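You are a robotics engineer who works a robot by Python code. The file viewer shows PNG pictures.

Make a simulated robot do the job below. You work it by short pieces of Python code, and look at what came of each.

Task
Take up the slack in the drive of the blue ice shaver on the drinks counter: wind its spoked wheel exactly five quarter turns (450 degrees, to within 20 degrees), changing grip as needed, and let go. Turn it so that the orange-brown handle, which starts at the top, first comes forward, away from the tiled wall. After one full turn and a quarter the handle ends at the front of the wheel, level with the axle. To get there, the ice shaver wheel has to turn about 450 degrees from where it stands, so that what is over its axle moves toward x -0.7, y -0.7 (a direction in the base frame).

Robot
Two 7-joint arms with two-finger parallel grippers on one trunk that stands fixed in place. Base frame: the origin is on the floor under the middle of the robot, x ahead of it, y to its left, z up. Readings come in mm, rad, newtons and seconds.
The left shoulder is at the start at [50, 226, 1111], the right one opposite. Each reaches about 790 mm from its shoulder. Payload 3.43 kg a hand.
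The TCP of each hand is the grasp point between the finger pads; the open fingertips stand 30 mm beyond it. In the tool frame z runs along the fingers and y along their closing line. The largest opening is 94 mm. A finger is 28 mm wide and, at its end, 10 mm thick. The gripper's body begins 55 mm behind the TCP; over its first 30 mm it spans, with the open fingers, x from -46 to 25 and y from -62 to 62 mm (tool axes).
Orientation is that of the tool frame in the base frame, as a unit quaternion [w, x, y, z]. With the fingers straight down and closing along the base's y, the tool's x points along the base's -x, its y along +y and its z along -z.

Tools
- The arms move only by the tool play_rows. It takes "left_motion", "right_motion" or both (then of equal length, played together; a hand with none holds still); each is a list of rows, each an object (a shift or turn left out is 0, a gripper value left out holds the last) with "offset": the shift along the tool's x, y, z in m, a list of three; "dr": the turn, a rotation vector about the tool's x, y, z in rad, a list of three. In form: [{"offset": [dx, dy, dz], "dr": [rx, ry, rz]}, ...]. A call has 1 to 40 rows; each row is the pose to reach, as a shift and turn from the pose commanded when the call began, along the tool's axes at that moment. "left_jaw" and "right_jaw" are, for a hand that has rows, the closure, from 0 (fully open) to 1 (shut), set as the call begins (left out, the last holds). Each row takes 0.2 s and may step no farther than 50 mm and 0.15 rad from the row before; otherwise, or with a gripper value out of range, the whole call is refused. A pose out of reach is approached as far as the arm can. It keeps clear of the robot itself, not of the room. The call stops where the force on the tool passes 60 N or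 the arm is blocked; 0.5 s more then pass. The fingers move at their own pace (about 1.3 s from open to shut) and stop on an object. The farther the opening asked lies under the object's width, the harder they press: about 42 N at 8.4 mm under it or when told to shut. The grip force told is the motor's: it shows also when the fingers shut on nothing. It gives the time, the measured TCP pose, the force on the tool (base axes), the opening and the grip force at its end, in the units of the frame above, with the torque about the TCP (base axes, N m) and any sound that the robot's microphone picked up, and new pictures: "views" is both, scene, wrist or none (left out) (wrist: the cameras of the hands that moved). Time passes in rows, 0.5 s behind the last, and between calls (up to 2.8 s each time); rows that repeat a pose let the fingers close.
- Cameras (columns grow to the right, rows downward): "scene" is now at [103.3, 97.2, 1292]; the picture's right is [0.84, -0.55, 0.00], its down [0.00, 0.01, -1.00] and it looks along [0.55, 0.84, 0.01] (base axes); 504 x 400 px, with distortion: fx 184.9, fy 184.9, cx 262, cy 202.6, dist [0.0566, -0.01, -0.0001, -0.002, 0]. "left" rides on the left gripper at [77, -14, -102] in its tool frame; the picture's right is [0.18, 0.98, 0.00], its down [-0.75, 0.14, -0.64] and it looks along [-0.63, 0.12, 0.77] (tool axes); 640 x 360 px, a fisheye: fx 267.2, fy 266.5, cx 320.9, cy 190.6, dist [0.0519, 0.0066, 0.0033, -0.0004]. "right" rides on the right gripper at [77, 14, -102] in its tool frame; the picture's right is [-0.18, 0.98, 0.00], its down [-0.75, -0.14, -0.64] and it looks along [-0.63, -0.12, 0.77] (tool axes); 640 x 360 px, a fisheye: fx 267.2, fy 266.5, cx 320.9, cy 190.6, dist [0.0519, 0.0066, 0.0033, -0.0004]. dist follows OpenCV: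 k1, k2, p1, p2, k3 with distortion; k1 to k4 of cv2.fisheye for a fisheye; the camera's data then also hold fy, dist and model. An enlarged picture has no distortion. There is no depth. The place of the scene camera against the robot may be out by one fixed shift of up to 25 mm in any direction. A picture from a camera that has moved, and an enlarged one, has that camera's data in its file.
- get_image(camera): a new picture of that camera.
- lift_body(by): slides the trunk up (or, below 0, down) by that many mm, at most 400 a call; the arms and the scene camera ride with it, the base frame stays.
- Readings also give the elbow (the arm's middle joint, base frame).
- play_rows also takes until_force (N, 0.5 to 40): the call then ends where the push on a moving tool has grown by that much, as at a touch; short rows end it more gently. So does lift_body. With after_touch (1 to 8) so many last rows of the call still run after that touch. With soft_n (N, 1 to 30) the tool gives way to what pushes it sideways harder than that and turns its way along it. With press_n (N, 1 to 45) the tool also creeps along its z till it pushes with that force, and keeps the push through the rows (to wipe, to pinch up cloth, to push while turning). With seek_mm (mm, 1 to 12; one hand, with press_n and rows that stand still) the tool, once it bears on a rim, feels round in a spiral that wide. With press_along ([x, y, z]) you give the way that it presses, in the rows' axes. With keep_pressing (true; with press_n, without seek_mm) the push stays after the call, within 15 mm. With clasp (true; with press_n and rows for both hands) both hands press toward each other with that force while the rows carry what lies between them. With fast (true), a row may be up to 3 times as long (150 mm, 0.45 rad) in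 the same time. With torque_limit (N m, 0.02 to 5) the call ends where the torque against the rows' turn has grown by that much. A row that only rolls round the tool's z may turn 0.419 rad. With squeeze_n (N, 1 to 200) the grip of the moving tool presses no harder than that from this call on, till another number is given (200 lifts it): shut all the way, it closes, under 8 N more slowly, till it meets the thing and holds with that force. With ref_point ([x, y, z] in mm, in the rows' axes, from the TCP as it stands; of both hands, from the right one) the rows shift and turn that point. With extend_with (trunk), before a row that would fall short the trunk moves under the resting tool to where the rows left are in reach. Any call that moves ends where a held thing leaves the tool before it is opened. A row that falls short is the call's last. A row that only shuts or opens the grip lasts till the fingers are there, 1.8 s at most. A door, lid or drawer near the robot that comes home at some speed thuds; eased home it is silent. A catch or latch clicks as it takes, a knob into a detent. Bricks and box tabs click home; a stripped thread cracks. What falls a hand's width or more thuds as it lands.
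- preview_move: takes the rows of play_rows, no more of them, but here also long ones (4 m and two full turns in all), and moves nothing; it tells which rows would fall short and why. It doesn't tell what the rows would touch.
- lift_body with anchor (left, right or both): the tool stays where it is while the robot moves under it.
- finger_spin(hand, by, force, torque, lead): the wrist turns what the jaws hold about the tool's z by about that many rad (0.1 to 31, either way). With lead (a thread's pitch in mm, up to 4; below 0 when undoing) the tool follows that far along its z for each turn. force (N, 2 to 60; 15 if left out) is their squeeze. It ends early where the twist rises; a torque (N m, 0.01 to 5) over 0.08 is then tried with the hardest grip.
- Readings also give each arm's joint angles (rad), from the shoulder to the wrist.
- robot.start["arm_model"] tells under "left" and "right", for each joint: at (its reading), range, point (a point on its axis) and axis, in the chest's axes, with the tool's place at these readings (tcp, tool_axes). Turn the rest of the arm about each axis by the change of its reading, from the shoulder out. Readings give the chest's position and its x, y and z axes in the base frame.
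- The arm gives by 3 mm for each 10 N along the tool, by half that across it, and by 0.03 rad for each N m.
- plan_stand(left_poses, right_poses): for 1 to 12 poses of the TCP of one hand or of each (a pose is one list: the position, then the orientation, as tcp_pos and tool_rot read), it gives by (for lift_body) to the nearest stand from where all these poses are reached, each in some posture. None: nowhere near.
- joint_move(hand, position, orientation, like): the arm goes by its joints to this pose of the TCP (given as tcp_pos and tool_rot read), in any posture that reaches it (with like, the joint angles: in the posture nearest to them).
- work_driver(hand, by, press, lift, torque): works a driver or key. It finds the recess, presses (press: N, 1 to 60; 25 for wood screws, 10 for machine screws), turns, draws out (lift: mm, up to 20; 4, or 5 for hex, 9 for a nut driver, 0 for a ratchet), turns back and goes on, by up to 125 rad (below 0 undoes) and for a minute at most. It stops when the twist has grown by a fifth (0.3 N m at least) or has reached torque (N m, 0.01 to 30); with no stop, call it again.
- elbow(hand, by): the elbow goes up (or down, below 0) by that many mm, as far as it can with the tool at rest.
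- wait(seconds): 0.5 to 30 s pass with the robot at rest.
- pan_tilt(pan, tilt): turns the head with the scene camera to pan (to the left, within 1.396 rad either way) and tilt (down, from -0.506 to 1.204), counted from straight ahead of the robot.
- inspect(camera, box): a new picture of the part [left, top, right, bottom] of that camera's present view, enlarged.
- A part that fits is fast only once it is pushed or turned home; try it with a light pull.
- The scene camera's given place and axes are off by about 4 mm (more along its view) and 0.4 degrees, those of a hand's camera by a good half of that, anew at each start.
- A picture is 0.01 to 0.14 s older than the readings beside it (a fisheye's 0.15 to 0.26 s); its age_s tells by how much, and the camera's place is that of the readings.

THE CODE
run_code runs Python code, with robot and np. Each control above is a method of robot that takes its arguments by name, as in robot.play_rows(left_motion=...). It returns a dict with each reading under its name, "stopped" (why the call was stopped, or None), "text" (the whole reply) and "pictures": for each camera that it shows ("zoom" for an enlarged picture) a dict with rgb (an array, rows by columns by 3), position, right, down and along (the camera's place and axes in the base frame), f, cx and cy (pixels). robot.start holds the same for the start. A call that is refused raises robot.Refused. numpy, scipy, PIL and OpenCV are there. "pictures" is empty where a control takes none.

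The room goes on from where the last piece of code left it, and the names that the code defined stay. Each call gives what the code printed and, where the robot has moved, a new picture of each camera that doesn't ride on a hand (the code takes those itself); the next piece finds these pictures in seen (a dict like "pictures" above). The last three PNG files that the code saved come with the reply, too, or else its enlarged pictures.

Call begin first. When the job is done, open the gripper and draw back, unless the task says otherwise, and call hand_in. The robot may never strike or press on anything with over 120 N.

Request:
begin()

```text
The code runs in /workdir/runs/start0.
time_s: 0.0
left_tcp_pos: [380.4, 226.1, 1292.6]
left_tool_rot: [0.0, 0.001, 1.0, 0.0]
left_force: [0.1, -0.1, 1.0]
left_wrist_torque: [-0.06, 0.0, 0.04]
left_grip_width: 94.3
left_grip_force: 0.0
left_joint angles: [-0.428, 2.56, 1.056, 1.318, -0.73, 1.998, -2.47]
left_elbow: [170.9, 379.7, 1346.3]
right_tcp_pos: [482.9, -225.6, 1291.8]
right_tool_rot: [0.002, 0.0, 1.0, 0.0]
right_force: [0.9, 0.1, 0.0]
right_wrist_torque: [0.01, -0.02, 0.0]
right_grip_width: 94.0
right_grip_force: 0.1
right_joint angles: [2.517, 0.291, -2.271, 0.759, -0.721, 2.011, -2.808]
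right_elbow: [233.6, -298.1, 1341.8]
trunk travel left (down, up): [-139.0, 128.0]
chest position: [0.1, -0.3, 1112.0]
chest axes: [[1.0, 0.0, 0.0], [0.0, 1.0, 0.0], [0.0, 0.0, 1.0]]
head pan, tilt: [0.993, -0.007]
at 0 s; pictures: scene
```

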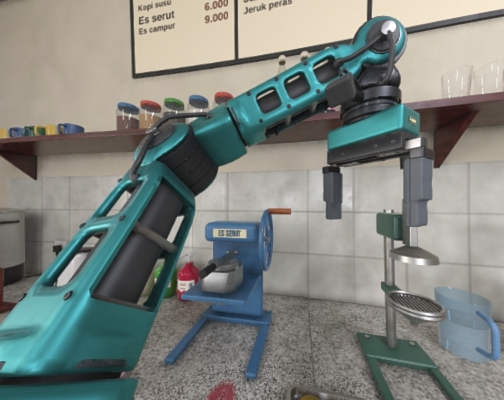

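```python
import json
from PIL import Image
print({k:(v if k!='pictures' else list(v)) for k,v in robot.start.items() if k not in('text',)})
r=robot.inspect(camera='scene',box=[160,180,320,390])
print(r['text'])
z=r['pictures']['zoom']; print({k:v for k,v in z.items() if k!='rgb'}, z['rgb'].shape)
Image.fromarray(z['rgb']).save('z0.png')
for c in ['left','right']:
    r=robot.get_image(camera=c); p=r['pictures'][c]; Image.fromarray(p['rgb']).save(c+'.png'); print({k:v for k,v in p.items() if k!='rgb'})
```

```text
{'stopped': None, 'time_s': 0.0, 'left_tcp_pos': [380.4, 226.1, 1292.6], 'left_tool_rot': [0.0, 0.001, 1.0, 0.0], 'left_force': [0.1, -0.1, 1.0], 'left_wrist_torque': [-0.06, 0.0, 0.04], 'left_grip_width': 94.3, 'left_grip_force': 0.0, 'left_joint angles': [-0.428, 2.56, 1.056, 1.318, -0.73, 1.998, -2.47], 'left_elbow': [170.9, 379.7, 1346.3], 'right_tcp_pos': [482.9, -225.6, 1291.8], 'right_tool_rot': [0.002, 0.0, 1.0, 0.0], 'right_force': [0.9, 0.1, 0.0], 'right_wrist_torque': [0.01, -0.02, 0.0], 'right_grip_width': 94.0, 'right_grip_force': 0.1, 'right_joint angles': [2.517, 0.291, -2.271, 0.759, -0.721, 2.011, -2.808], 'right_elbow': [233.6, -298.1, 1341.8], 'trunk travel left (down, up)': [-139.0, 128.0], 'chest position': [0.1, -0.3, 1112.0], 'chest axes': [[1.0, 0.0, 0.0], [0.0, 1.0, 0.0], [0.0, 0.0, 1.0]], 'head pan, tilt': [0.993, -0.007], 'pictures': ['scene', 'right', 'left'], 'arm_model': {'left': {'at': [-0.42708, 2.56005, 1.05662, 1.31703, -0.7299, 1.9984, -2.46929], 'range': [[-1.15192, 2.96706], [-0.40143, 2.56563], [-2.56563, 2.56563], [0.03491, 2.51327], [-2.86234, 2.86234], [-2.00713, 2.00713], [-3.00197, 3.00197]], 'point': [[50.0, 161.2, 0.0], [50.0, 225.6, 0.0], [81.6, 275.7, 69.3], [168.1, 378.0, 235.7], [238.5, 339.0, 288.3], [380.9, 225.7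, 371.3], [380.9, 225.7, 316.3]], 'axis': [[0.0, -1.0, 0.0], [0.9101, 0.0, -0.4143], [-0.3462, -0.5494, -0.7605], [0.6805, 0.411, -0.6066], [-0.712, 0.5664, -0.415], [0.6225, 0.7826, 0.0], [-0.0003, 0.0002, 1.0]], 'slides': [False, False, False, False, False, False, False], 'tcp': [380.9, 225.7, 181.3], 'tool_axes': [[-1.0, -0.0004, -0.0003], [-0.0004, 1.0, -0.0002], [0.0003, -0.0002, -1.0]]}, 'right': {'at': [2.51659, 0.29095, -2.27137, 0.75869, -0.72152, 2.00992, -2.80806], 'range': [[-1.15192, 2.96706], [-0.40143, 2.56563], [-2.56563, 2.56563], [0.03491, 2.51327], [-2.86234, 2.86234], [-2.00713, 2.00713], [-3.00197, 3.00197]], 'point': [[50.0, -161.2, 0.0], [50.0, -225.6, 0.0], [101.1, -251.8, 70.8], [233.3, -298.1, 232.0], [312.0, -284.9, 285.7], [482.9, -225.8, 371.0], [482.9, -225.8, 316.0]], 'axis': [[0.0, -1.0, 0.0], [0.811, 0.0, -0.5851], [0.5605, -0.2869, 0.7769], [-0.5117, 0.6176, 0.5973], [0.8547, 0.2956, 0.4267], [-0.3268, 0.9451, -0.0001], [0.0016, 0.0005, -1.0]], 'slides': [False, False, False, False, False, False, False], 'tcp': [483.2, -225.7, 181.0], 'tool_axes': [[-1.0, 0.0006, -0.0016], [0.0006, 1.0, 0.0005], [0.0016, 0.0005, -1.0]]}}}
1.96 times; it has an f, cx and cy of its own
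{'position': array([ 103.3,   97.2, 1292. ]), 'right': array([ 0.838 , -0.5456,  0.    ]), 'down': array([ 0.0041,  0.0063, -1.    ]), 'along': array([0.5456, 0.838 , 0.0075]), 'f': 362.2, 'cx': 293.3, 'cy': 44.1, 'age_s': 0.025} (396, 504, 3)
{'position': array([ 303.8,  211.2, 1394.9]), 'right': array([-1.840e-01,  9.829e-01,  1.000e-04]), 'down': array([0.7528, 0.1408, 0.6429]), 'along': array([ 0.6319,  0.1184, -0.7659]), 'f': 267.2, 'cx': 320.9, 'cy': 190.6, 'fy': 266.5, 'dist': array([ 0.0519,  0.0066,  0.0033, -0.0004]), 'model': 'fisheye', 'age_s': 0.198}
{'position': array([ 408.1, -210.7, 1394.3]), 'right': array([0.1842, 0.9829, 0.0019]), 'down': array([ 0.7526, -0.1423,  0.6429]), 'along': array([ 0.6322, -0.117 , -0.766 ]), 'f': 267.2, 'cx': 320.9, 'cy': 190.6, 'fy': 266.5, 'dist': array([ 0.0519,  0.0066,  0.0033, -0.0004]), 'model': 'fisheye', 'age_s': 0.212}
at 0 s; pictures: z0.png, left.png, right.png
```

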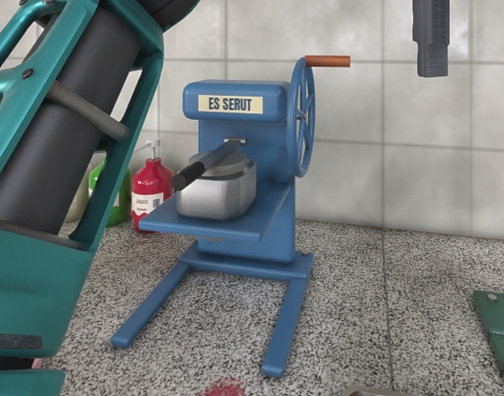

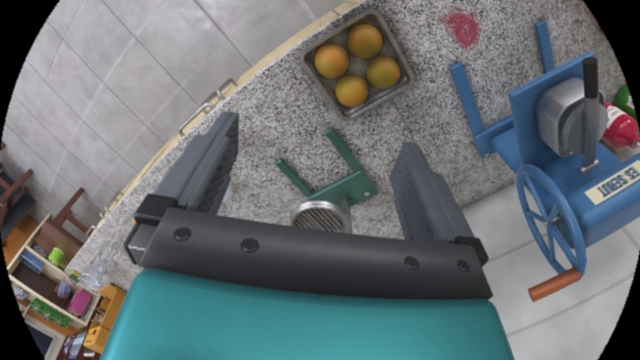

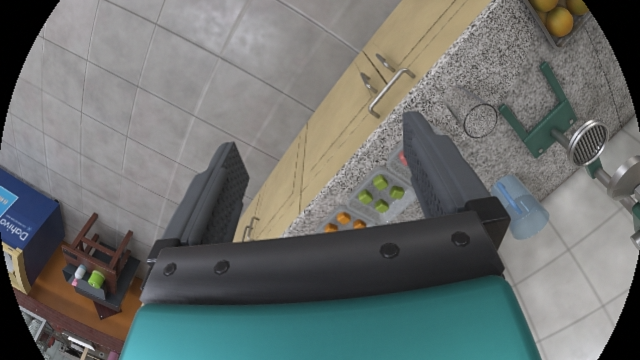

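```python
import cv2
from scipy.spatial.transform import Rotation as Rot
np.set_printoptions(precision=3,suppress=True,linewidth=160)
def ray(p,u,v):
    fy=p.get('fy',p['f'])
    K=np.array([[p['f'],0,p['cx']],[0,fy,p['cy']],[0,0,1.]])
    pt=np.array([[[u,v]]],float)
    if p.get('model')=='fisheye':
        xd=(u-p['cx'])/p['f']; yd=(v-p['cy'])/fy; td=np.hypot(xd,yd); k=p['dist']; t=td
        for i in range(30):
            t=td/(1+k[0]*t**2+k[1]*t**4+k[2]*t**6+k[3]*t**8)
        d=np.array([np.sin(t)*xd/td,np.sin(t)*yd/td,np.cos(t)])
    elif p.get('dist') is not None:
        x,y=cv2.undistortPointsIter(pt,K,np.array(p['dist'],float),None,None,(3,100,1e-9))[0,0]; d=np.array([x,y,1])
    else:
        d=np.array([(u-p['cx'])/p['f'],(v-p['cy'])/fy,1])
    w=d[0]*np.array(p['right'])+d[1]*np.array(p['down'])+d[2]*np.array(p['along'])
    return np.array(p['position'],float),w/np.linalg.norm(w)
def proj(p,X):
    X=np.atleast_2d(X)-np.array(p['position']); M=np.array([p['right'],p['down'],p['along']]); c=X@M.T
    fy=p.get('fy',p['f'])
    if p.get('model')=='fisheye':
        r=np.hypot(c[:,0],c[:,1]); t=np.arctan2(r,c[:,2]); k=p['dist']; td=t*(1+k[0]*t**2+k[1]*t**4+k[2]*t**6+k[3]*t**8)
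        return np.c_[p['cx']+p['f']*td*c[:,0]/r,p['cy']+fy*td*c[:,1]/r]
    K=np.array([[p['f'],0,p['cx']],[0,fy,p['cy']],[0,0,1.]])
    d=np.array(p['dist'],float) if p.get('dist') is not None else np.zeros(5)
    return cv2.projectPoints(c,np.zeros(3),np.zeros(3),K,d)[0][:,0]
def tri(*rays):
    A=np.zeros((3,3));b=np.zeros(3)
    for o,d in rays:
        P=np.eye(3)-np.outer(d,d);A+=P;b+=P@o
    X=np.linalg.solve(A,b)
    return X,[round(float(np.linalg.norm(np.cross(X-o,d))),1) for o,d in rays]
def zoom(cam,box,name):
    r=robot.inspect(camera=cam,box=box); z=r['pictures']['zoom']; Image.fromarray(z['rgb']).save(name+'.png'); print(name,r['text'][:60],z['rgb'].shape); return z
zs0=zoom('scene',[240,198,310,278],'zs0')
zl0=zoom('left',[490,150,630,315],'zl0')
```

```text
zs0 4.98 times; it has an f, cx and cy of its own (396, 504, 3)
zl0 1.00 times; it has an f, cx and cy of its own (640, 640, 3)
at 0 s; pictures: zs0.png, zl0.png
```

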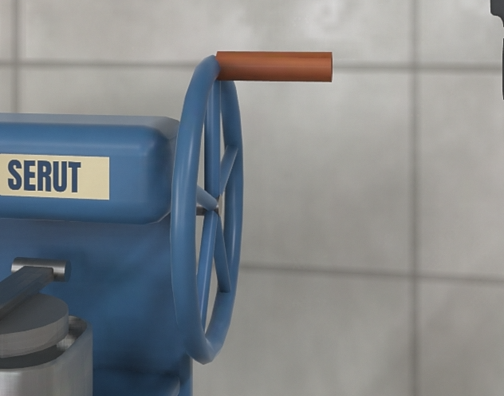

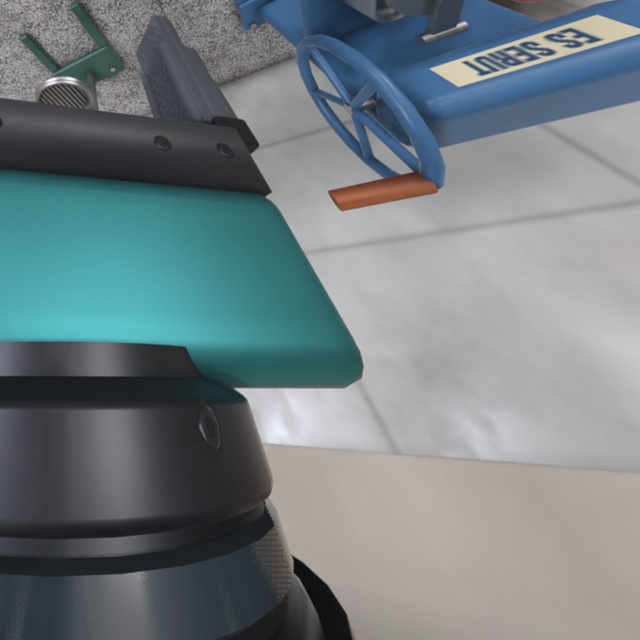

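```python
print({k:v for k,v in zl0.items() if k!='rgb'})
print('tip',tri(ray(zs0,332,67),ray(zl0,335,200)))
print('root',tri(ray(zs0,218,66),ray(zl0,433,183)))
print('hub',tri(ray(zs0,217,208),ray(zl0,357,104)))
r=robot.pan_tilt(pan=0.6,tilt=0.35); Image.fromarray(r['pictures']['scene']['rgb']).resize((1008,800),Image.LANCZOS).save('s1.png'); s1=r['pictures']['scene']
```

```text
{'position': array([ 303.8,  211.2, 1394.9]), 'right': array([-0.184,  0.983,  0.   ]), 'down': array([0.753, 0.141, 0.643]), 'along': array([ 0.632,  0.118, -0.766]), 'f': 267.5, 'cx': 66.1, 'cy': 66.1, 'age_s': 0.198}
tip (array([ 552.373,  582.306, 1261.462]), [10.1, 10.1])
root (array([ 502.244,  655.365, 1260.18 ]), [8.5, 8.5])
hub (array([ 489.865,  641.425, 1159.771]), [6.5, 6.5])
at 1 s; pictures: scene, s1.png
```

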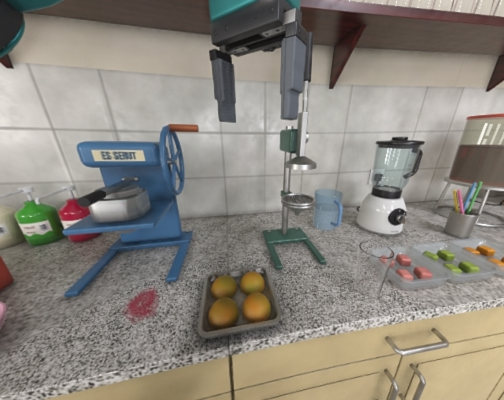

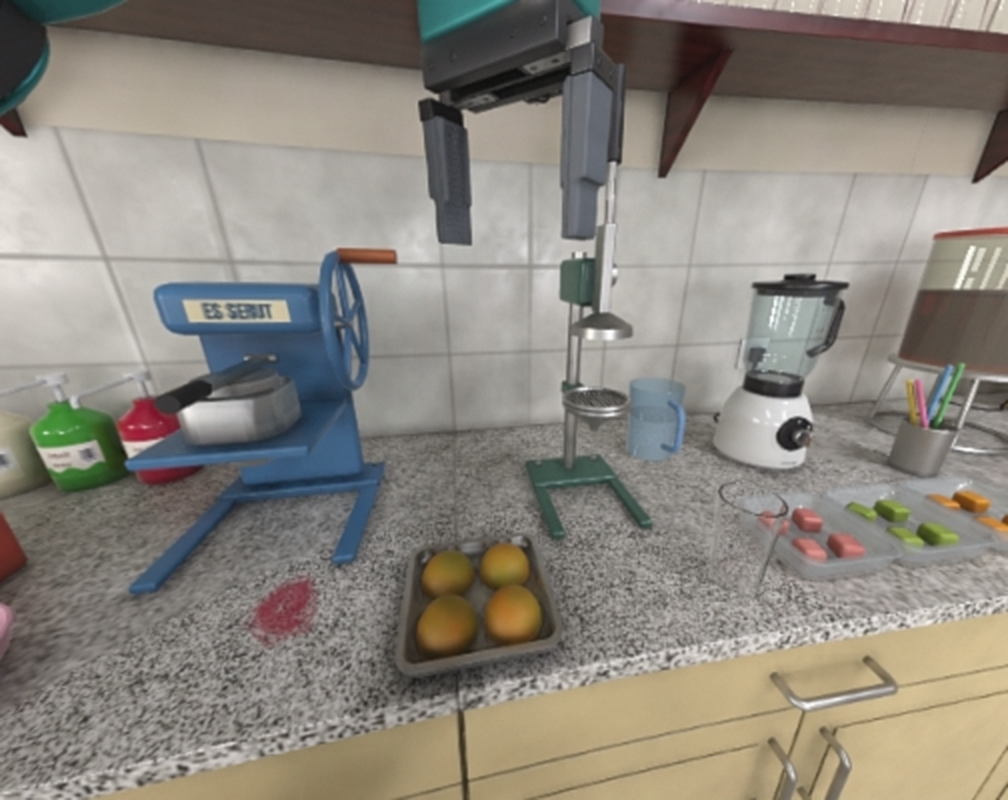

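```python
L0=robot.start['pictures']['left']; R0=robot.start['pictures']['right']; S0=robot.start['pictures']['scene']
print('juicer leg1',tri(ray(L0,330,130),ray(R0,545,64)), tri(ray(L0,330,130),ray(R0,545,64),ray(s1,279,267)))
print('juicer leg2',tri(ray(L0,278,161),ray(R0,502,106)), tri(ray(L0,278,161),ray(R0,502,106),ray(s1,323,262)))
print('juicer strainer',tri(ray(L0,321,217),ray(R0,588,143)), tri(ray(L0,321,217),ray(R0,588,143),ray(s1,298,199)))
print('shaver leg R',tri(ray(L0,457,65),ray(s1,171,280)))
print('shaver leg L',tri(ray(L0,541,23),ray(s1,70,295)))
print('lever knob',tri(ray(L0,591,60),ray(s1,81,202)))
print('orange',tri(ray(L0,383,73),ray(s1,224,287)))
print(help(robot.preview_move))
```

```text
juicer leg1 (array([567.791, 281.226, 863.201]), [1.2, 1.2]) (array([568.272, 287.587, 857.833]), [6.0, 2.4, 7.4])
juicer leg2 (array([671.227, 174.921, 861.171]), [0.2, 0.2]) (array([672.85 , 180.765, 856.492]), [6.2, 2.3, 8.2])
juicer strainer (array([ 668.08 ,  279.702, 1041.678]), [6.2, 6.2]) (array([ 663.837,  280.574, 1050.131]), [9.6, 7.6, 10.5])
shaver leg R (array([351.427, 515.183, 858.92 ]), [8.4, 8.4])
shaver leg L (array([188.583, 680.208, 856.139]), [9.8, 9.8])
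lever knob (array([ 242.39 ,  571.138, 1112.07 ]), [10.4, 10.4])
orange (array([409.36 , 363.651, 868.802]), [9.3, 9.3])
Help on function call in module __main__:

call(**given)

None
at 1 s; pictures: none, as the robot has not moved
```

```python
from scipy.optimize import least_squares
AM=robot.start['arm_model']['left']
at=np.array(AM['at']); rng=np.array(AM['range']); PT=np.array(AM['point']); AX=np.array(AM['axis']); AX/=np.linalg.norm(AX,axis=1)[:,None]
TA=np.array(AM['tool_axes']).T
chest=np.array([0.1,-0.3,1112.0])
def fk(q,ch=None):
    ch=chest if ch is None else ch
    R=np.eye(3);t=np.zeros(3);pts=[]
    for i in range(7):
        pts.append(R@PT[i]+t+ch)
        Ri=Rot.from_rotvec(AX[i]*(q[i]-at[i])).as_matrix()
        t=R@(PT[i]-Ri@PT[i])+t; R=R@Ri
    return R@np.array(AM['tcp'])+t+ch,R@TA,np.array(pts)
def q2R(q): return Rot.from_quat([q[1],q[2],q[3],q[0]]).as_matrix()
def R2q(R):
    x,y,z,w=Rot.from_matrix(R).as_quat(); return [float(w),float(x),float(y),float(z)]
def ik(p,R,q0,ch=None,w=0.5):
    def f(q):
        pp,RR,_=fk(q,ch)
        return np.r_[pp-p,300*Rot.from_matrix(RR@R.T).as_rotvec(),w*(q-q0)]
    s=least_squares(f,np.clip(q0,rng[:,0]+.031,rng[:,1]-.031),bounds=(rng[:,0]+.03,rng[:,1]-.03))
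    return s.x,np.linalg.norm(s.fun[:6])
n=np.array([1,1,0])/2**.5; a=np.array([1,-1,0])/2**.5; up=np.array([0,0,1.])
def toolR(phi,pitch,sx=1):
    # phi: yaw toward the wheel; pitch: about axle, + = pointing down
    z=np.cos(phi)*n-np.sin(phi)*a; x=sx*(np.cos(phi)*a+np.sin(phi)*n); y=np.cross(z,x)
    return Rot.from_rotvec(-a*pitch).as_matrix()@np.c_[x,y,z]
print(toolR(0,0.3))
rs=np.random.RandomState(0)
hub=np.array([490,641,1160.])
for sx in (1,-1):
  sols=[]
  for k in range(30):
    q0=rs.uniform(rng[:,0],rng[:,1])
    q,e=ik(hub+60*a,toolR(np.radians(20),0,sx),q0)
    if e<1: sols.append(q)
  print('sx',sx)
  for q in sorted(sols,key=lambda q:q[0]): print(q,fk(q)[2][3].round(), np.min(np.minimum(q-rng[:,0],rng[:,1]-q)).round(2))
```

```text
[[ 0.707 -0.209  0.676]
 [-0.707 -0.209  0.676]
 [ 0.    -0.955 -0.296]]
sx 1
[-0.809  2.037  0.687  1.566  0.296 -1.425 -2.972] [ 168.  491. 1203.] 0.03
[-0.578  2.34   0.149  1.566  0.564 -1.282 -2.655] [ 183.  441. 1280.] 0.23
[-0.567  2.415  0.064  1.566 -2.523  1.239  0.554] [ 189.  426. 1294.] 0.15
[ 0.803  0.705 -0.041  1.566 -0.553 -1.29   2.328] [231. 422. 965.] 0.67
[ 0.833  0.438  0.224  1.566  2.401  1.123 -1.05 ] [265. 358. 942.] 0.46
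[ 0.903  0.239  0.419  1.566  2.277  0.967 -1.223] [292. 305. 945.] 0.59
[ 0.91   0.224  0.434  1.566 -0.874 -0.954  1.905] [294. 301. 945.] 0.63
[ 0.911  0.998 -0.438  1.566  2.832  1.421 -0.525] [ 197.  476. 1021.] 0.03
[ 0.967  0.118  0.549  1.566 -0.934 -0.856  1.808] [307. 271. 955.] 0.52
[ 0.999  1.076 -0.608  1.566 -0.231 -1.445  2.707] [ 189.  487. 1042.] 0.29
[ 1.113 -0.067  0.791  1.566  2.114  0.654 -1.531] [329. 219. 990.] 0.33
[ 1.172 -0.119  0.878  1.566  2.092  0.584 -1.602] [ 335.  204. 1006.] 0.28
[ 1.525  1.223 -1.358  1.566 -0.    -1.476  2.971] [ 172.  504. 1111.] 0.03
[ 1.643 -0.305  1.51   1.566 -0.628 -0.155  0.565] [ 345.  153. 1134.] 0.1
[ 1.699 -0.306  1.583  1.566 -0.336 -0.129  0.215] [ 343.  153. 1150.] 0.09
[ 1.814 -0.297  1.731  1.566  0.437 -0.135 -0.675] [ 338.  155. 1180.] 0.1
[ 2.332  1.105 -2.454  1.566  0.296 -1.425 -2.972] [ 168.  491. 1203.] 0.03
[ 2.332  1.105 -2.454  1.566  0.296 -1.425 -2.972] [ 168.  491. 1203.] 0.03
[ 2.332  1.105 -2.454  1.566  0.296 -1.425 -2.972] [ 168.  491. 1203.] 0.03
[ 2.353  1.093 -2.489  1.566 -2.832  1.42   0.185] [ 168.  489. 1207.] 0.03
[ 2.381  1.075 -2.536  1.566 -2.814  1.413  0.206] [ 169.  487. 1213.] 0.03
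[ 2.381  1.075 -2.536  1.566 -2.814  1.413  0.206] [ 169.  487. 1213.] 0.03
[ 2.381  0.07   2.536  1.566  1.005 -0.713 -2.009] [ 270.  258. 1320.] 0.03
sx -1
[-0.567  2.536 -0.061  1.566 -2.44   1.163 -2.483] [ 201.  399. 1311.] 0.03
[-0.567  2.536 -0.061  1.566  0.702 -1.163  0.659] [ 201.  399. 1311.] 0.03
[ 0.802  0.662  0.004  1.566 -0.585 -1.266 -0.852] [236. 412. 960.] 0.74
[ 0.803  0.629  0.038  1.566 -0.609 -1.247 -0.882] [240. 405. 956.] 0.76
[ 0.804  0.611  0.056  1.566 -0.622 -1.236 -0.897] [243. 401. 954.] 0.77
[ 0.827  0.844 -0.202  1.566 -0.444 -1.359 -0.683] [214. 450. 988.] 0.65
[ 0.911  0.998 -0.438  1.566  2.832  1.421  2.617] [ 197.  476. 1021.] 0.03
[ 0.998  1.075 -0.605  1.566 -0.232 -1.445 -0.435] [ 189.  487. 1042.] 0.56
[1.035 0.02  0.668 1.566 2.155 0.756 1.71 ] [319. 244. 971.] 0.42
[ 1.082 -0.034  0.743  1.566 -1.014 -0.693 -1.492] [326. 228. 982.] 0.37
[ 1.106 -0.06   0.78   1.566  2.116  0.662  1.619] [328. 221. 988.] 0.34
[ 1.299 -0.206  1.058  1.566  2.075  0.446  1.383] [ 343.  180. 1041.] 0.2
[ 1.324 -0.219  1.092  1.566 -1.065 -0.421 -1.791] [ 344.  176. 1048.] 0.18
[ 1.343  1.2   -1.117  1.566 -0.062 -1.474 -0.24 ] [ 176.  502. 1092.] 0.53
[ 1.48  -0.279  1.3    1.566  2.153  0.276  1.095] [ 347.  160. 1090.] 0.12
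[ 1.62   1.228 -1.481  1.566  0.029 -1.476 -0.136] [ 171.  505. 1120.] 0.53
[ 1.687 -0.307  1.568  1.566  2.737  0.133  0.297] [ 344.  153. 1146.] 0.09
[ 1.702 -0.306  1.586  1.566  2.825  0.128  0.193] [ 343.  153. 1150.] 0.04
[ 1.788 -0.301  1.698  1.565  0.281 -0.126  2.649] [ 340.  154. 1173.] 0.1
[ 1.863 -0.288  1.795  1.566 -2.469  0.161 -0.962] [ 336.  158. 1193.] 0.11
[ 1.903  1.218 -1.847  1.566  0.116 -1.468 -0.037] [ 168.  504. 1147.] 0.54
[ 1.919 -0.273  1.869  1.566  0.845 -0.201  1.947] [ 332.  162. 1208.] 0.13
[ 1.926  1.216 -1.878  1.566  0.124 -1.467 -0.028] [ 168.  504. 1149.] 0.54
[ 2.034 -0.23   2.021  1.566  1.013 -0.301  1.65 ] [ 322.  174. 1238.] 0.17
[ 2.353  1.092 -2.489  1.565 -2.832  1.42  -2.957] [ 168.  489. 1207.] 0.03
at 1 s; pictures: none, as the robot has not moved
```

```python
def nz(X): X=np.array(X); return np.stack([X@n,X@a,X@up],-1)
def P(nn,aa,zz): return nn*n+aa*a+zz*up
print('hub',nz(hub))
qc=np.array(robot.start['left_joint angles'])
pv=P(520,20,1270); Rv=toolR(np.radians(15),0.3)
qv,e=ik(pv,Rv,np.array([-0.578,2.34,0.149,1.566,-2.578,1.282,0.487])); print(qv,e)
for s in np.linspace(0,1,9):
    p,R,pts=fk(qc+(qv-qc)*s); print(nz(p).round(),nz(pts[3]).round(),nz(pts[5]).round(), nz(p+R@[77,-14,-102]).round())
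```

```text
hub [ 799.738 -106.773 1160.   ]
[-0.044  2.523  0.584  2.134 -1.772  1.765  0.19 ] 0.0014348028631256892
[ 429.  110. 1293.] [ 386. -148. 1348.] [ 429.  110. 1483.] [ 365.   66. 1395.]
[ 444.   99. 1280.] [ 380. -157. 1352.] [ 414.  112. 1467.] [ 353.   87. 1370.]
[ 460.   87. 1271.] [ 373. -166. 1355.] [ 401.  112. 1450.] [ 355.  108. 1342.]
[ 476.   74. 1266.] [ 366. -175. 1358.] [ 389.  109. 1431.] [ 368.  124. 1316.]
[ 490.   61. 1263.] [ 360. -185. 1361.] [ 378.  105. 1411.] [ 389.  134. 1297.]
[ 501.   48. 1263.] [ 353. -194. 1363.] [ 369.   99. 1390.] [ 413.  138. 1288.]
[ 511.   37. 1265.] [ 346. -203. 1364.] [ 361.   91. 1368.] [ 433.  137. 1288.]
[ 517.   27. 1268.] [ 339. -213. 1365.] [ 353.   81. 1346.] [ 446.  131. 1295.]
[ 520.   20. 1270.] [ 333. -223. 1365.] [ 345.   69. 1324.] [ 449.  121. 1307.]
at 1 s; pictures: none, as the robot has not moved
```

```python
def show(r):
    print(r['stopped'], 't',r['time_s'],'nz',nz(r['left_tcp_pos']).round(1),'F',nz(r['left_force']).round(1),'T',nz(r['left_wrist_torque']).round(2),'w',r['left_grip_width'],r['left_grip_force'],'q',r['left_joint angles'],'elb',nz(r['left_elbow']).round(),'chest',r.get('chest position'))
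    global last; last=r
def pic(cam,name,scale=1):
    p=robot.get_image(camera=cam)['pictures'][cam]; im=Image.fromarray(p['rgb'])
    if scale!=1: im=im.resize((im.width*scale,im.height*scale),Image.LANCZOS)
    im.save(name+'.png'); return p
r=robot.joint_move(hand='left',position=pv.tolist(),orientation=R2q(Rv),like=qv.tolist()); show(r); print(r['text'])
l1=pic('left','l1',2)
```

```text
None t 4.8 nz [ 520.8   19.3 1269.1] F [-0.1 -0.  -0.6] T [-0.01  0.    0.01] w 94.3 0.0 q [-0.047, 2.512, 0.592, 2.135, -1.78, 1.772, 0.187] elb [ 333. -224. 1362.] chest [0.1, -0.3, 1112.2]
time_s: 4.8
left_tcp_pos: [381.9, 354.6, 1269.1]
left_tool_rot: [-0.583, 0.767, -0.234, 0.13]
left_force: [-0.1, -0.1, -0.6]
left_wrist_torque: [-0.01, -0.01, 0.01]
left_grip_width: 94.3
left_grip_force: 0.0
left_joint angles: [-0.047, 2.512, 0.592, 2.135, -1.78, 1.772, 0.187]
left_elbow: [77.4, 393.7, 1361.6]
right_tcp_pos: [482.9, -225.7, 1291.8]
right_tool_rot: [0.002, 0.0, 1.0, 0.0]
right_force: [0.5, 0.1, 0.6]
right_wrist_torque: [0.02, 0.01, 0.0]
right_grip_width: 94.0
right_grip_force: 0.0
right_joint angles: [2.517, 0.291, -2.271, 0.759, -0.721, 2.009, -2.808]
right_elbow: [233.6, -298.1, 1341.8]
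trunk travel left (down, up): [-139.0, 128.0]
chest position: [0.1, -0.3, 1112.2]
chest axes: [[1.0, 0.0, 0.0], [0.0, 1.0, 0.0], [0.0, 0.0, 1.0]]
head pan, tilt: [0.6, 0.349]
at 5 s; pictures: scene, l1.png
```

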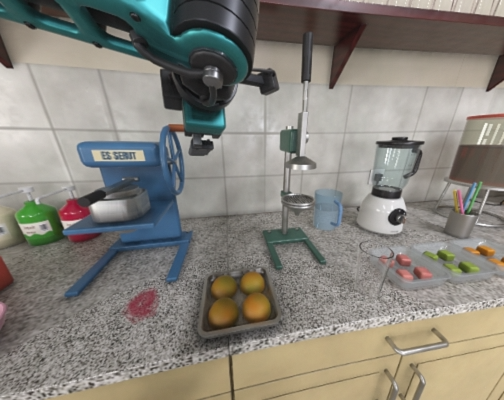

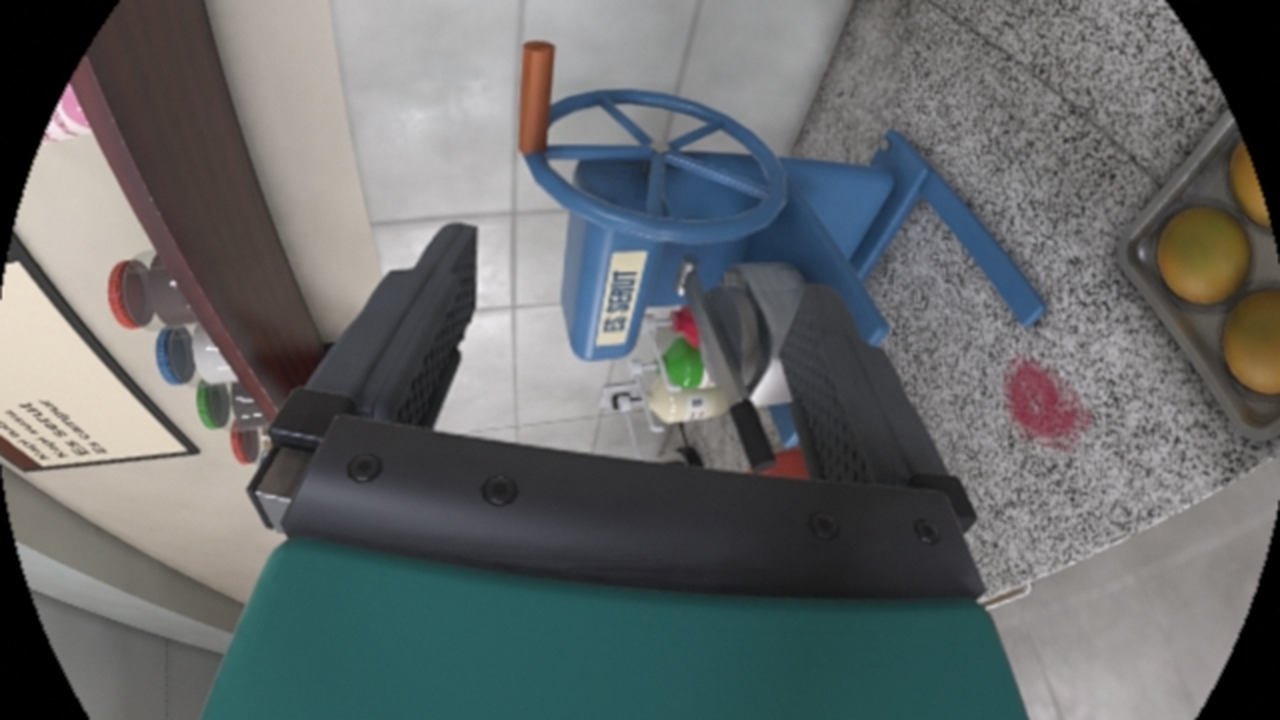

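```python
cmd={'p':pv.copy(),'R':Rv.copy()}
def rows_for(poses,p0=None,R0=None):
    p0=cmd['p'] if p0 is None else p0; R0=cmd['R'] if R0 is None else R0
    return [{'offset':(R0.T@(p-p0)/1000).tolist(),'dr':Rot.from_matrix(R0.T@R).as_rotvec().tolist()} for p,R in poses]
def lin(p1,R1,step=20,ang=0.08,p0=None,R0=None):
    p0=cmd['p'] if p0 is None else p0; R0=cmd['R'] if R0 is None else R0
    rv=Rot.from_matrix(R0.T@R1).as_rotvec()
    N=max(1,int(np.ceil(max(np.linalg.norm(p1-p0)/step,np.linalg.norm(rv)/ang))))
    return [(p0+(p1-p0)*k/N,R0@Rot.from_rotvec(rv*k/N).as_matrix()) for k in range(1,N+1)]
def play(poses,**kw):
    r=robot.play_rows(left_motion=rows_for(poses),**kw); show(r)
    pm=np.array(r['left_tcp_pos']); Rm=q2R(r['left_tool_rot'])
    print('  err',nz(pm-poses[-1][0]).round(1),nz(Rot.from_matrix(Rm@poses[-1][1].T).as_rotvec()).round(3))
    ex=[l for l in r['text'].split('\n') if not l.startswith(('time_s','left_','right_','trunk travel','chest','head pan'))]
    if ex: print('  TEXT:',ex)
    if r['stopped'] is None and not any(k in kw for k in('soft_n','press_n')): cmd['p'],cmd['R']=poses[-1][0].copy(),poses[-1][1].copy()
    else: cmd['p'],cmd['R']=pm,Rm
    return r
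def go(p,R,step=20,ang=0.08,**kw): return play(lin(p,R,step,ang),**kw)
def cropview(p,name,box,s=4):
    im=Image.fromarray(p['rgb']).crop(box); im=im.resize((im.width*s,im.height*s),Image.BICUBIC); im.save(name+'.png')
z1=zoom('left',[245,10,405,135],'z1')
r=go(P(660,40,1270),toolR(np.radians(30),0.25)); robot.wait(seconds=0.5)
l2=pic('left','l2',2)
r=go(P(640,20,1130),toolR(np.radians(25),0.0)); robot.wait(seconds=0.5)
l3=pic('left','l3',2)
```

```text
z1 3.38 times; it has an f, cx and cy of its own (640, 640, 3)
None t 6.9 nz [ 661.4   38.5 1269.2] F [-0.8  0.   0.1] T [ 0.03 -0.    0.02] w 94.3 0.1 q [-0.503, 2.527, 0.625, 1.587, -2.091, 1.806, 0.035] elb [ 409. -144. 1329.] chest [0.9, -0.7, 1112.0]
  err [ 1.4 -1.5 -0.8] [0.002 0.    0.001]
  TEXT: ["left joints allow a turn about the tool's z of: [2.967, -3.142]"]
None t 9.3 nz [ 640.6   20.9 1128.1] F [-0.2  1.6  0.1] T [-0.02  0.02  0.03] w 94.3 0.0 q [-0.674, 2.416, 0.456, 2.009, -2.423, 1.916, 0.621] elb [ 445. -152. 1280.] chest [0.5, 0.2, 1109.9]
  err [ 0.6  0.9 -1.9] [ 0.001  0.001 -0.001]
  TEXT: ["left joints allow a turn about the tool's z of: [3.665, -2.443]"]
at 10 s; pictures: scene, z1.png, l2.png, l3.png
```

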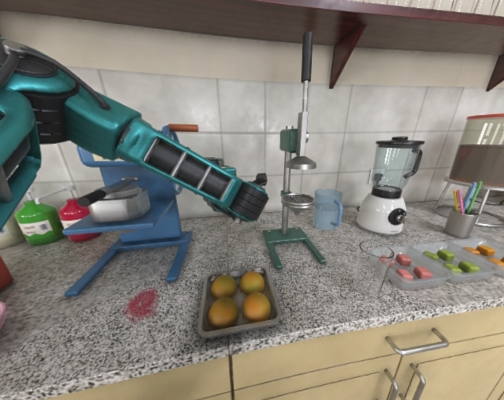

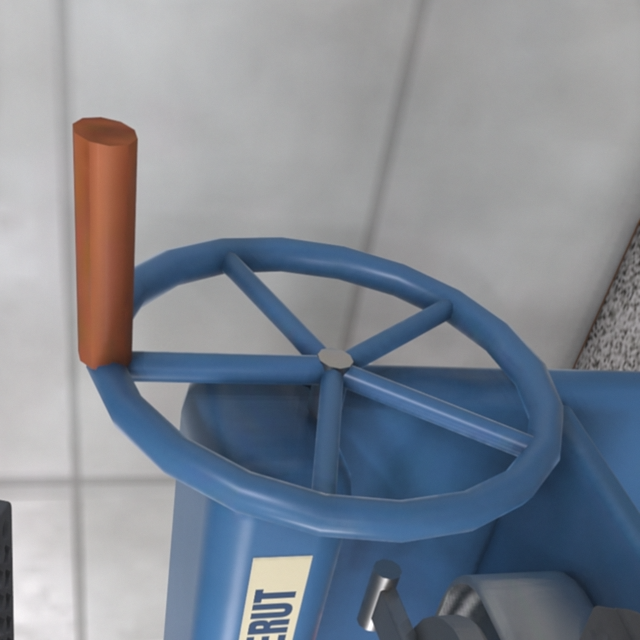

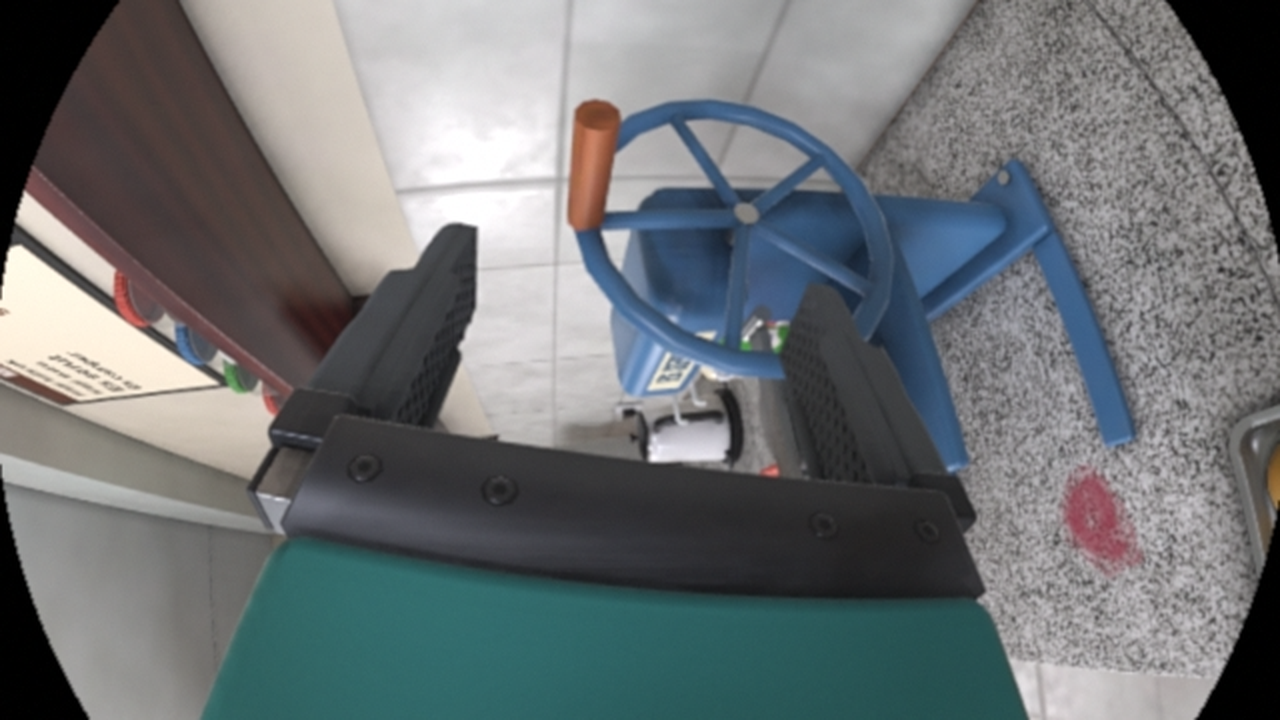

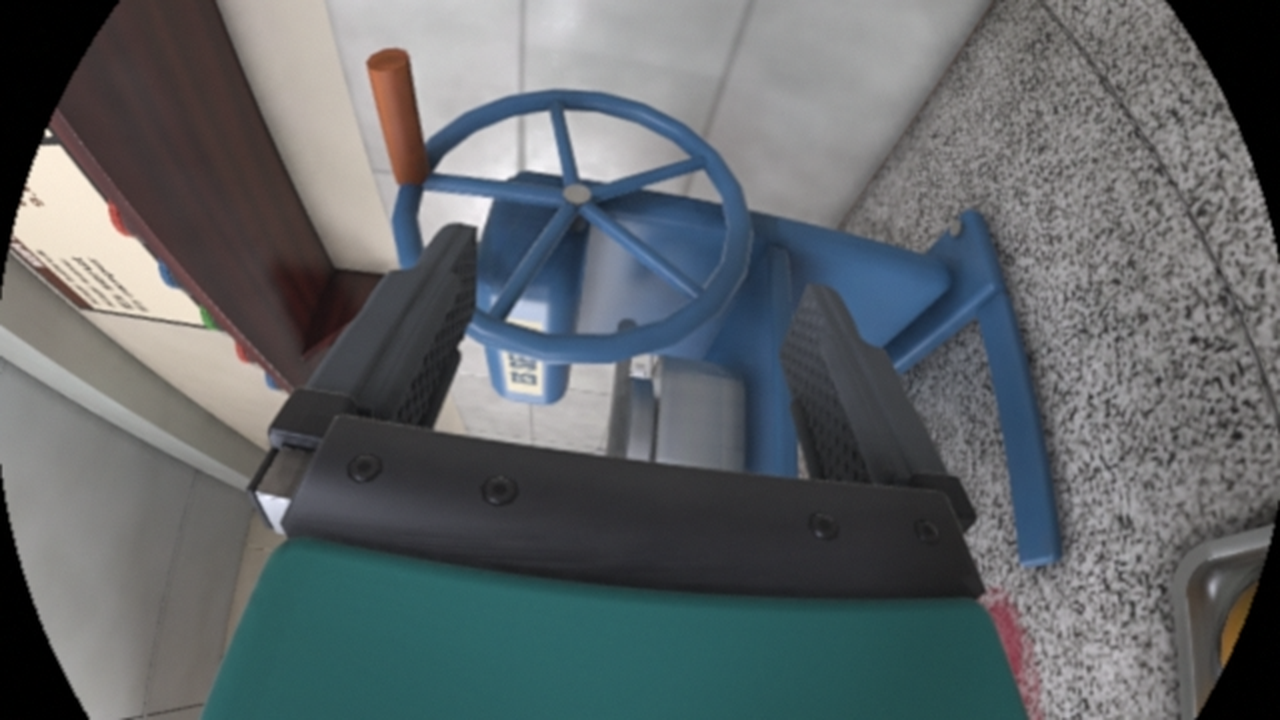

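```python
def r2(p,u,v): return ray(p,(u+.5)/2-.5,(v+.5)/2-.5)
pts={'hub':[ray(z1,336,359),r2(l2,746,213),r2(l3,577,194)],
'tip':[ray(z1,105,131),r2(l2,597,115),r2(l3,389,61)],
'root':[ray(z1,105,358),r2(l2,586,219),r2(l3,411,176)],
's1':[ray(z1,226,254),r2(l2,673,113),r2(l3,556,101)],
's2':[ray(z1,455,304),r2(l2,826,157),r2(l3,707,159)],
'legR':[r2(l1,1037,317),r2(l2,1119,442),r2(l3,1041,563)],
'screw':[r2(l1,886,143),r2(l2,1003,177),r2(l3,954,228)]}
T={}
for k,v in pts.items():
    X,e=tri(*v); T[k]=X; print(k,X,nz(X),e)
print('with L0', nz(tri(*pts['tip'],ray(zl0,335,200))[0]),tri(*pts['tip'],ray(zl0,335,200))[1])
d=T['tip']-T['root']; print(d/np.linalg.norm(d),np.linalg.norm(d))
```

```text
hub [ 501.22   628.263 1162.001] [ 798.665  -89.832 1162.001] [1.2, 1.1, 0.9]
tip [ 556.256  574.802 1260.246] [ 799.779  -13.114 1260.246] [1.9, 0.7, 1.4]
root [ 499.532  628.71  1260.336] [ 797.788  -91.343 1260.336] [0.8, 0.3, 0.5]
s1 [ 562.616  694.925 1190.813] [ 889.216  -93.557 1190.813] [2.2, 0.9, 1.8]
s2 [ 537.194  664.429 1086.347] [ 849.675  -89.969 1086.347] [1.3, 1.5, 0.7]
legR [363.236 502.629 870.482] [612.259 -98.566 870.482] [2.8, 3.8, 1.2]
screw [537.269 671.849 890.706] [854.976 -95.162 890.706] [3.2, 3.1, 2.1]
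with L0 [ 798.013  -11.787 1259.8  ] [1.9, 1.0, 1.9, 1.2]
[ 0.725 -0.689 -0.001] 78.25439371435694
at 10 s; pictures: none, as the robot has not moved
```

```python
rr=[ray(z1,*p) for p in [(150,285),(190,264),(280,255),(370,272),(450,305),(510,352),(543,410),(535,465),(490,503),(420,521),(340,521),(260,504),(190,470),(130,420),(105,385)]]
rr+=[r2(l2,*p) for p in [(635,127),(700,110),(770,122),(826,157),(868,205),(882,260),(868,320),(750,365),(700,351),(650,319),(605,275),(590,240)]]
rr+=[r2(l3,*p) for p in [(450,137),(500,110),(560,99),(630,109),(690,142),(728,190),(737,240),(715,297),(665,336),(600,348),(540,343),(490,328),(408,245),(405,210)]]
th=np.linspace(0,2*np.pi,1441)
def circ(x,th=th):
    c=x[:3]; ax=np.array([np.cos(x[3]),np.sin(x[3]),0]); nn=np.array([-ax[1],ax[0],0])
    return c+x[4]*(np.outer(np.cos(th),up)-np.outer(np.sin(th),nn))
def res(x):
    C=circ(x); out=[]
    for o,d in rr: out.append(np.linalg.norm(np.cross(C-o,d),axis=1).min())
    return np.array(out)
s=least_squares(res,np.r_[T['hub']-5*a,-np.pi/4,98],diff_step=1e-4,x_scale=[1,1,1,.01,1]); xw=s.x
print(xw,nz(xw[:3]),np.degrees(xw[3]),s.fun.round(1))
def overlay(p,name,X,sc=2,col=(255,255,0)):
    im=cv2.resize(p['rgb'],None,fx=sc,fy=sc,interpolation=cv2.INTER_CUBIC)
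    for u,v in proj(p,X): cv2.circle(im,(int(round((u+.5)*sc-.5)),int(round((v+.5)*sc-.5))),2,col,-1)
    Image.fromarray(im).save(name+'.png')
overlay(z1,'o1',circ(xw,th[::20]),1); overlay(l3,'o3',circ(xw,th[::20])); overlay(zl0,'o0',circ(xw,th[::30]),2)
```

```text
[ 496.917  632.525 1161.969   -0.79    97.749] [ 798.636  -95.89  1161.969] -45.27149461652136 [0.8 1.  1.7 1.4 1.9 1.5 0.6 0.4 0.9 0.9 0.2 1.1 1.1 1.5 3.  1.3 1.2 0.4 1.  0.8 0.6 0.5 0.3 0.4 1.8 0.4 0.1 1.2 1.  0.3 0.1 0.6 0.7 0.8 0.8 2.  0.3 1.6 1.5
 0.2 0.2]
at 10 s; pictures: o1.png, o3.png, o0.png
```

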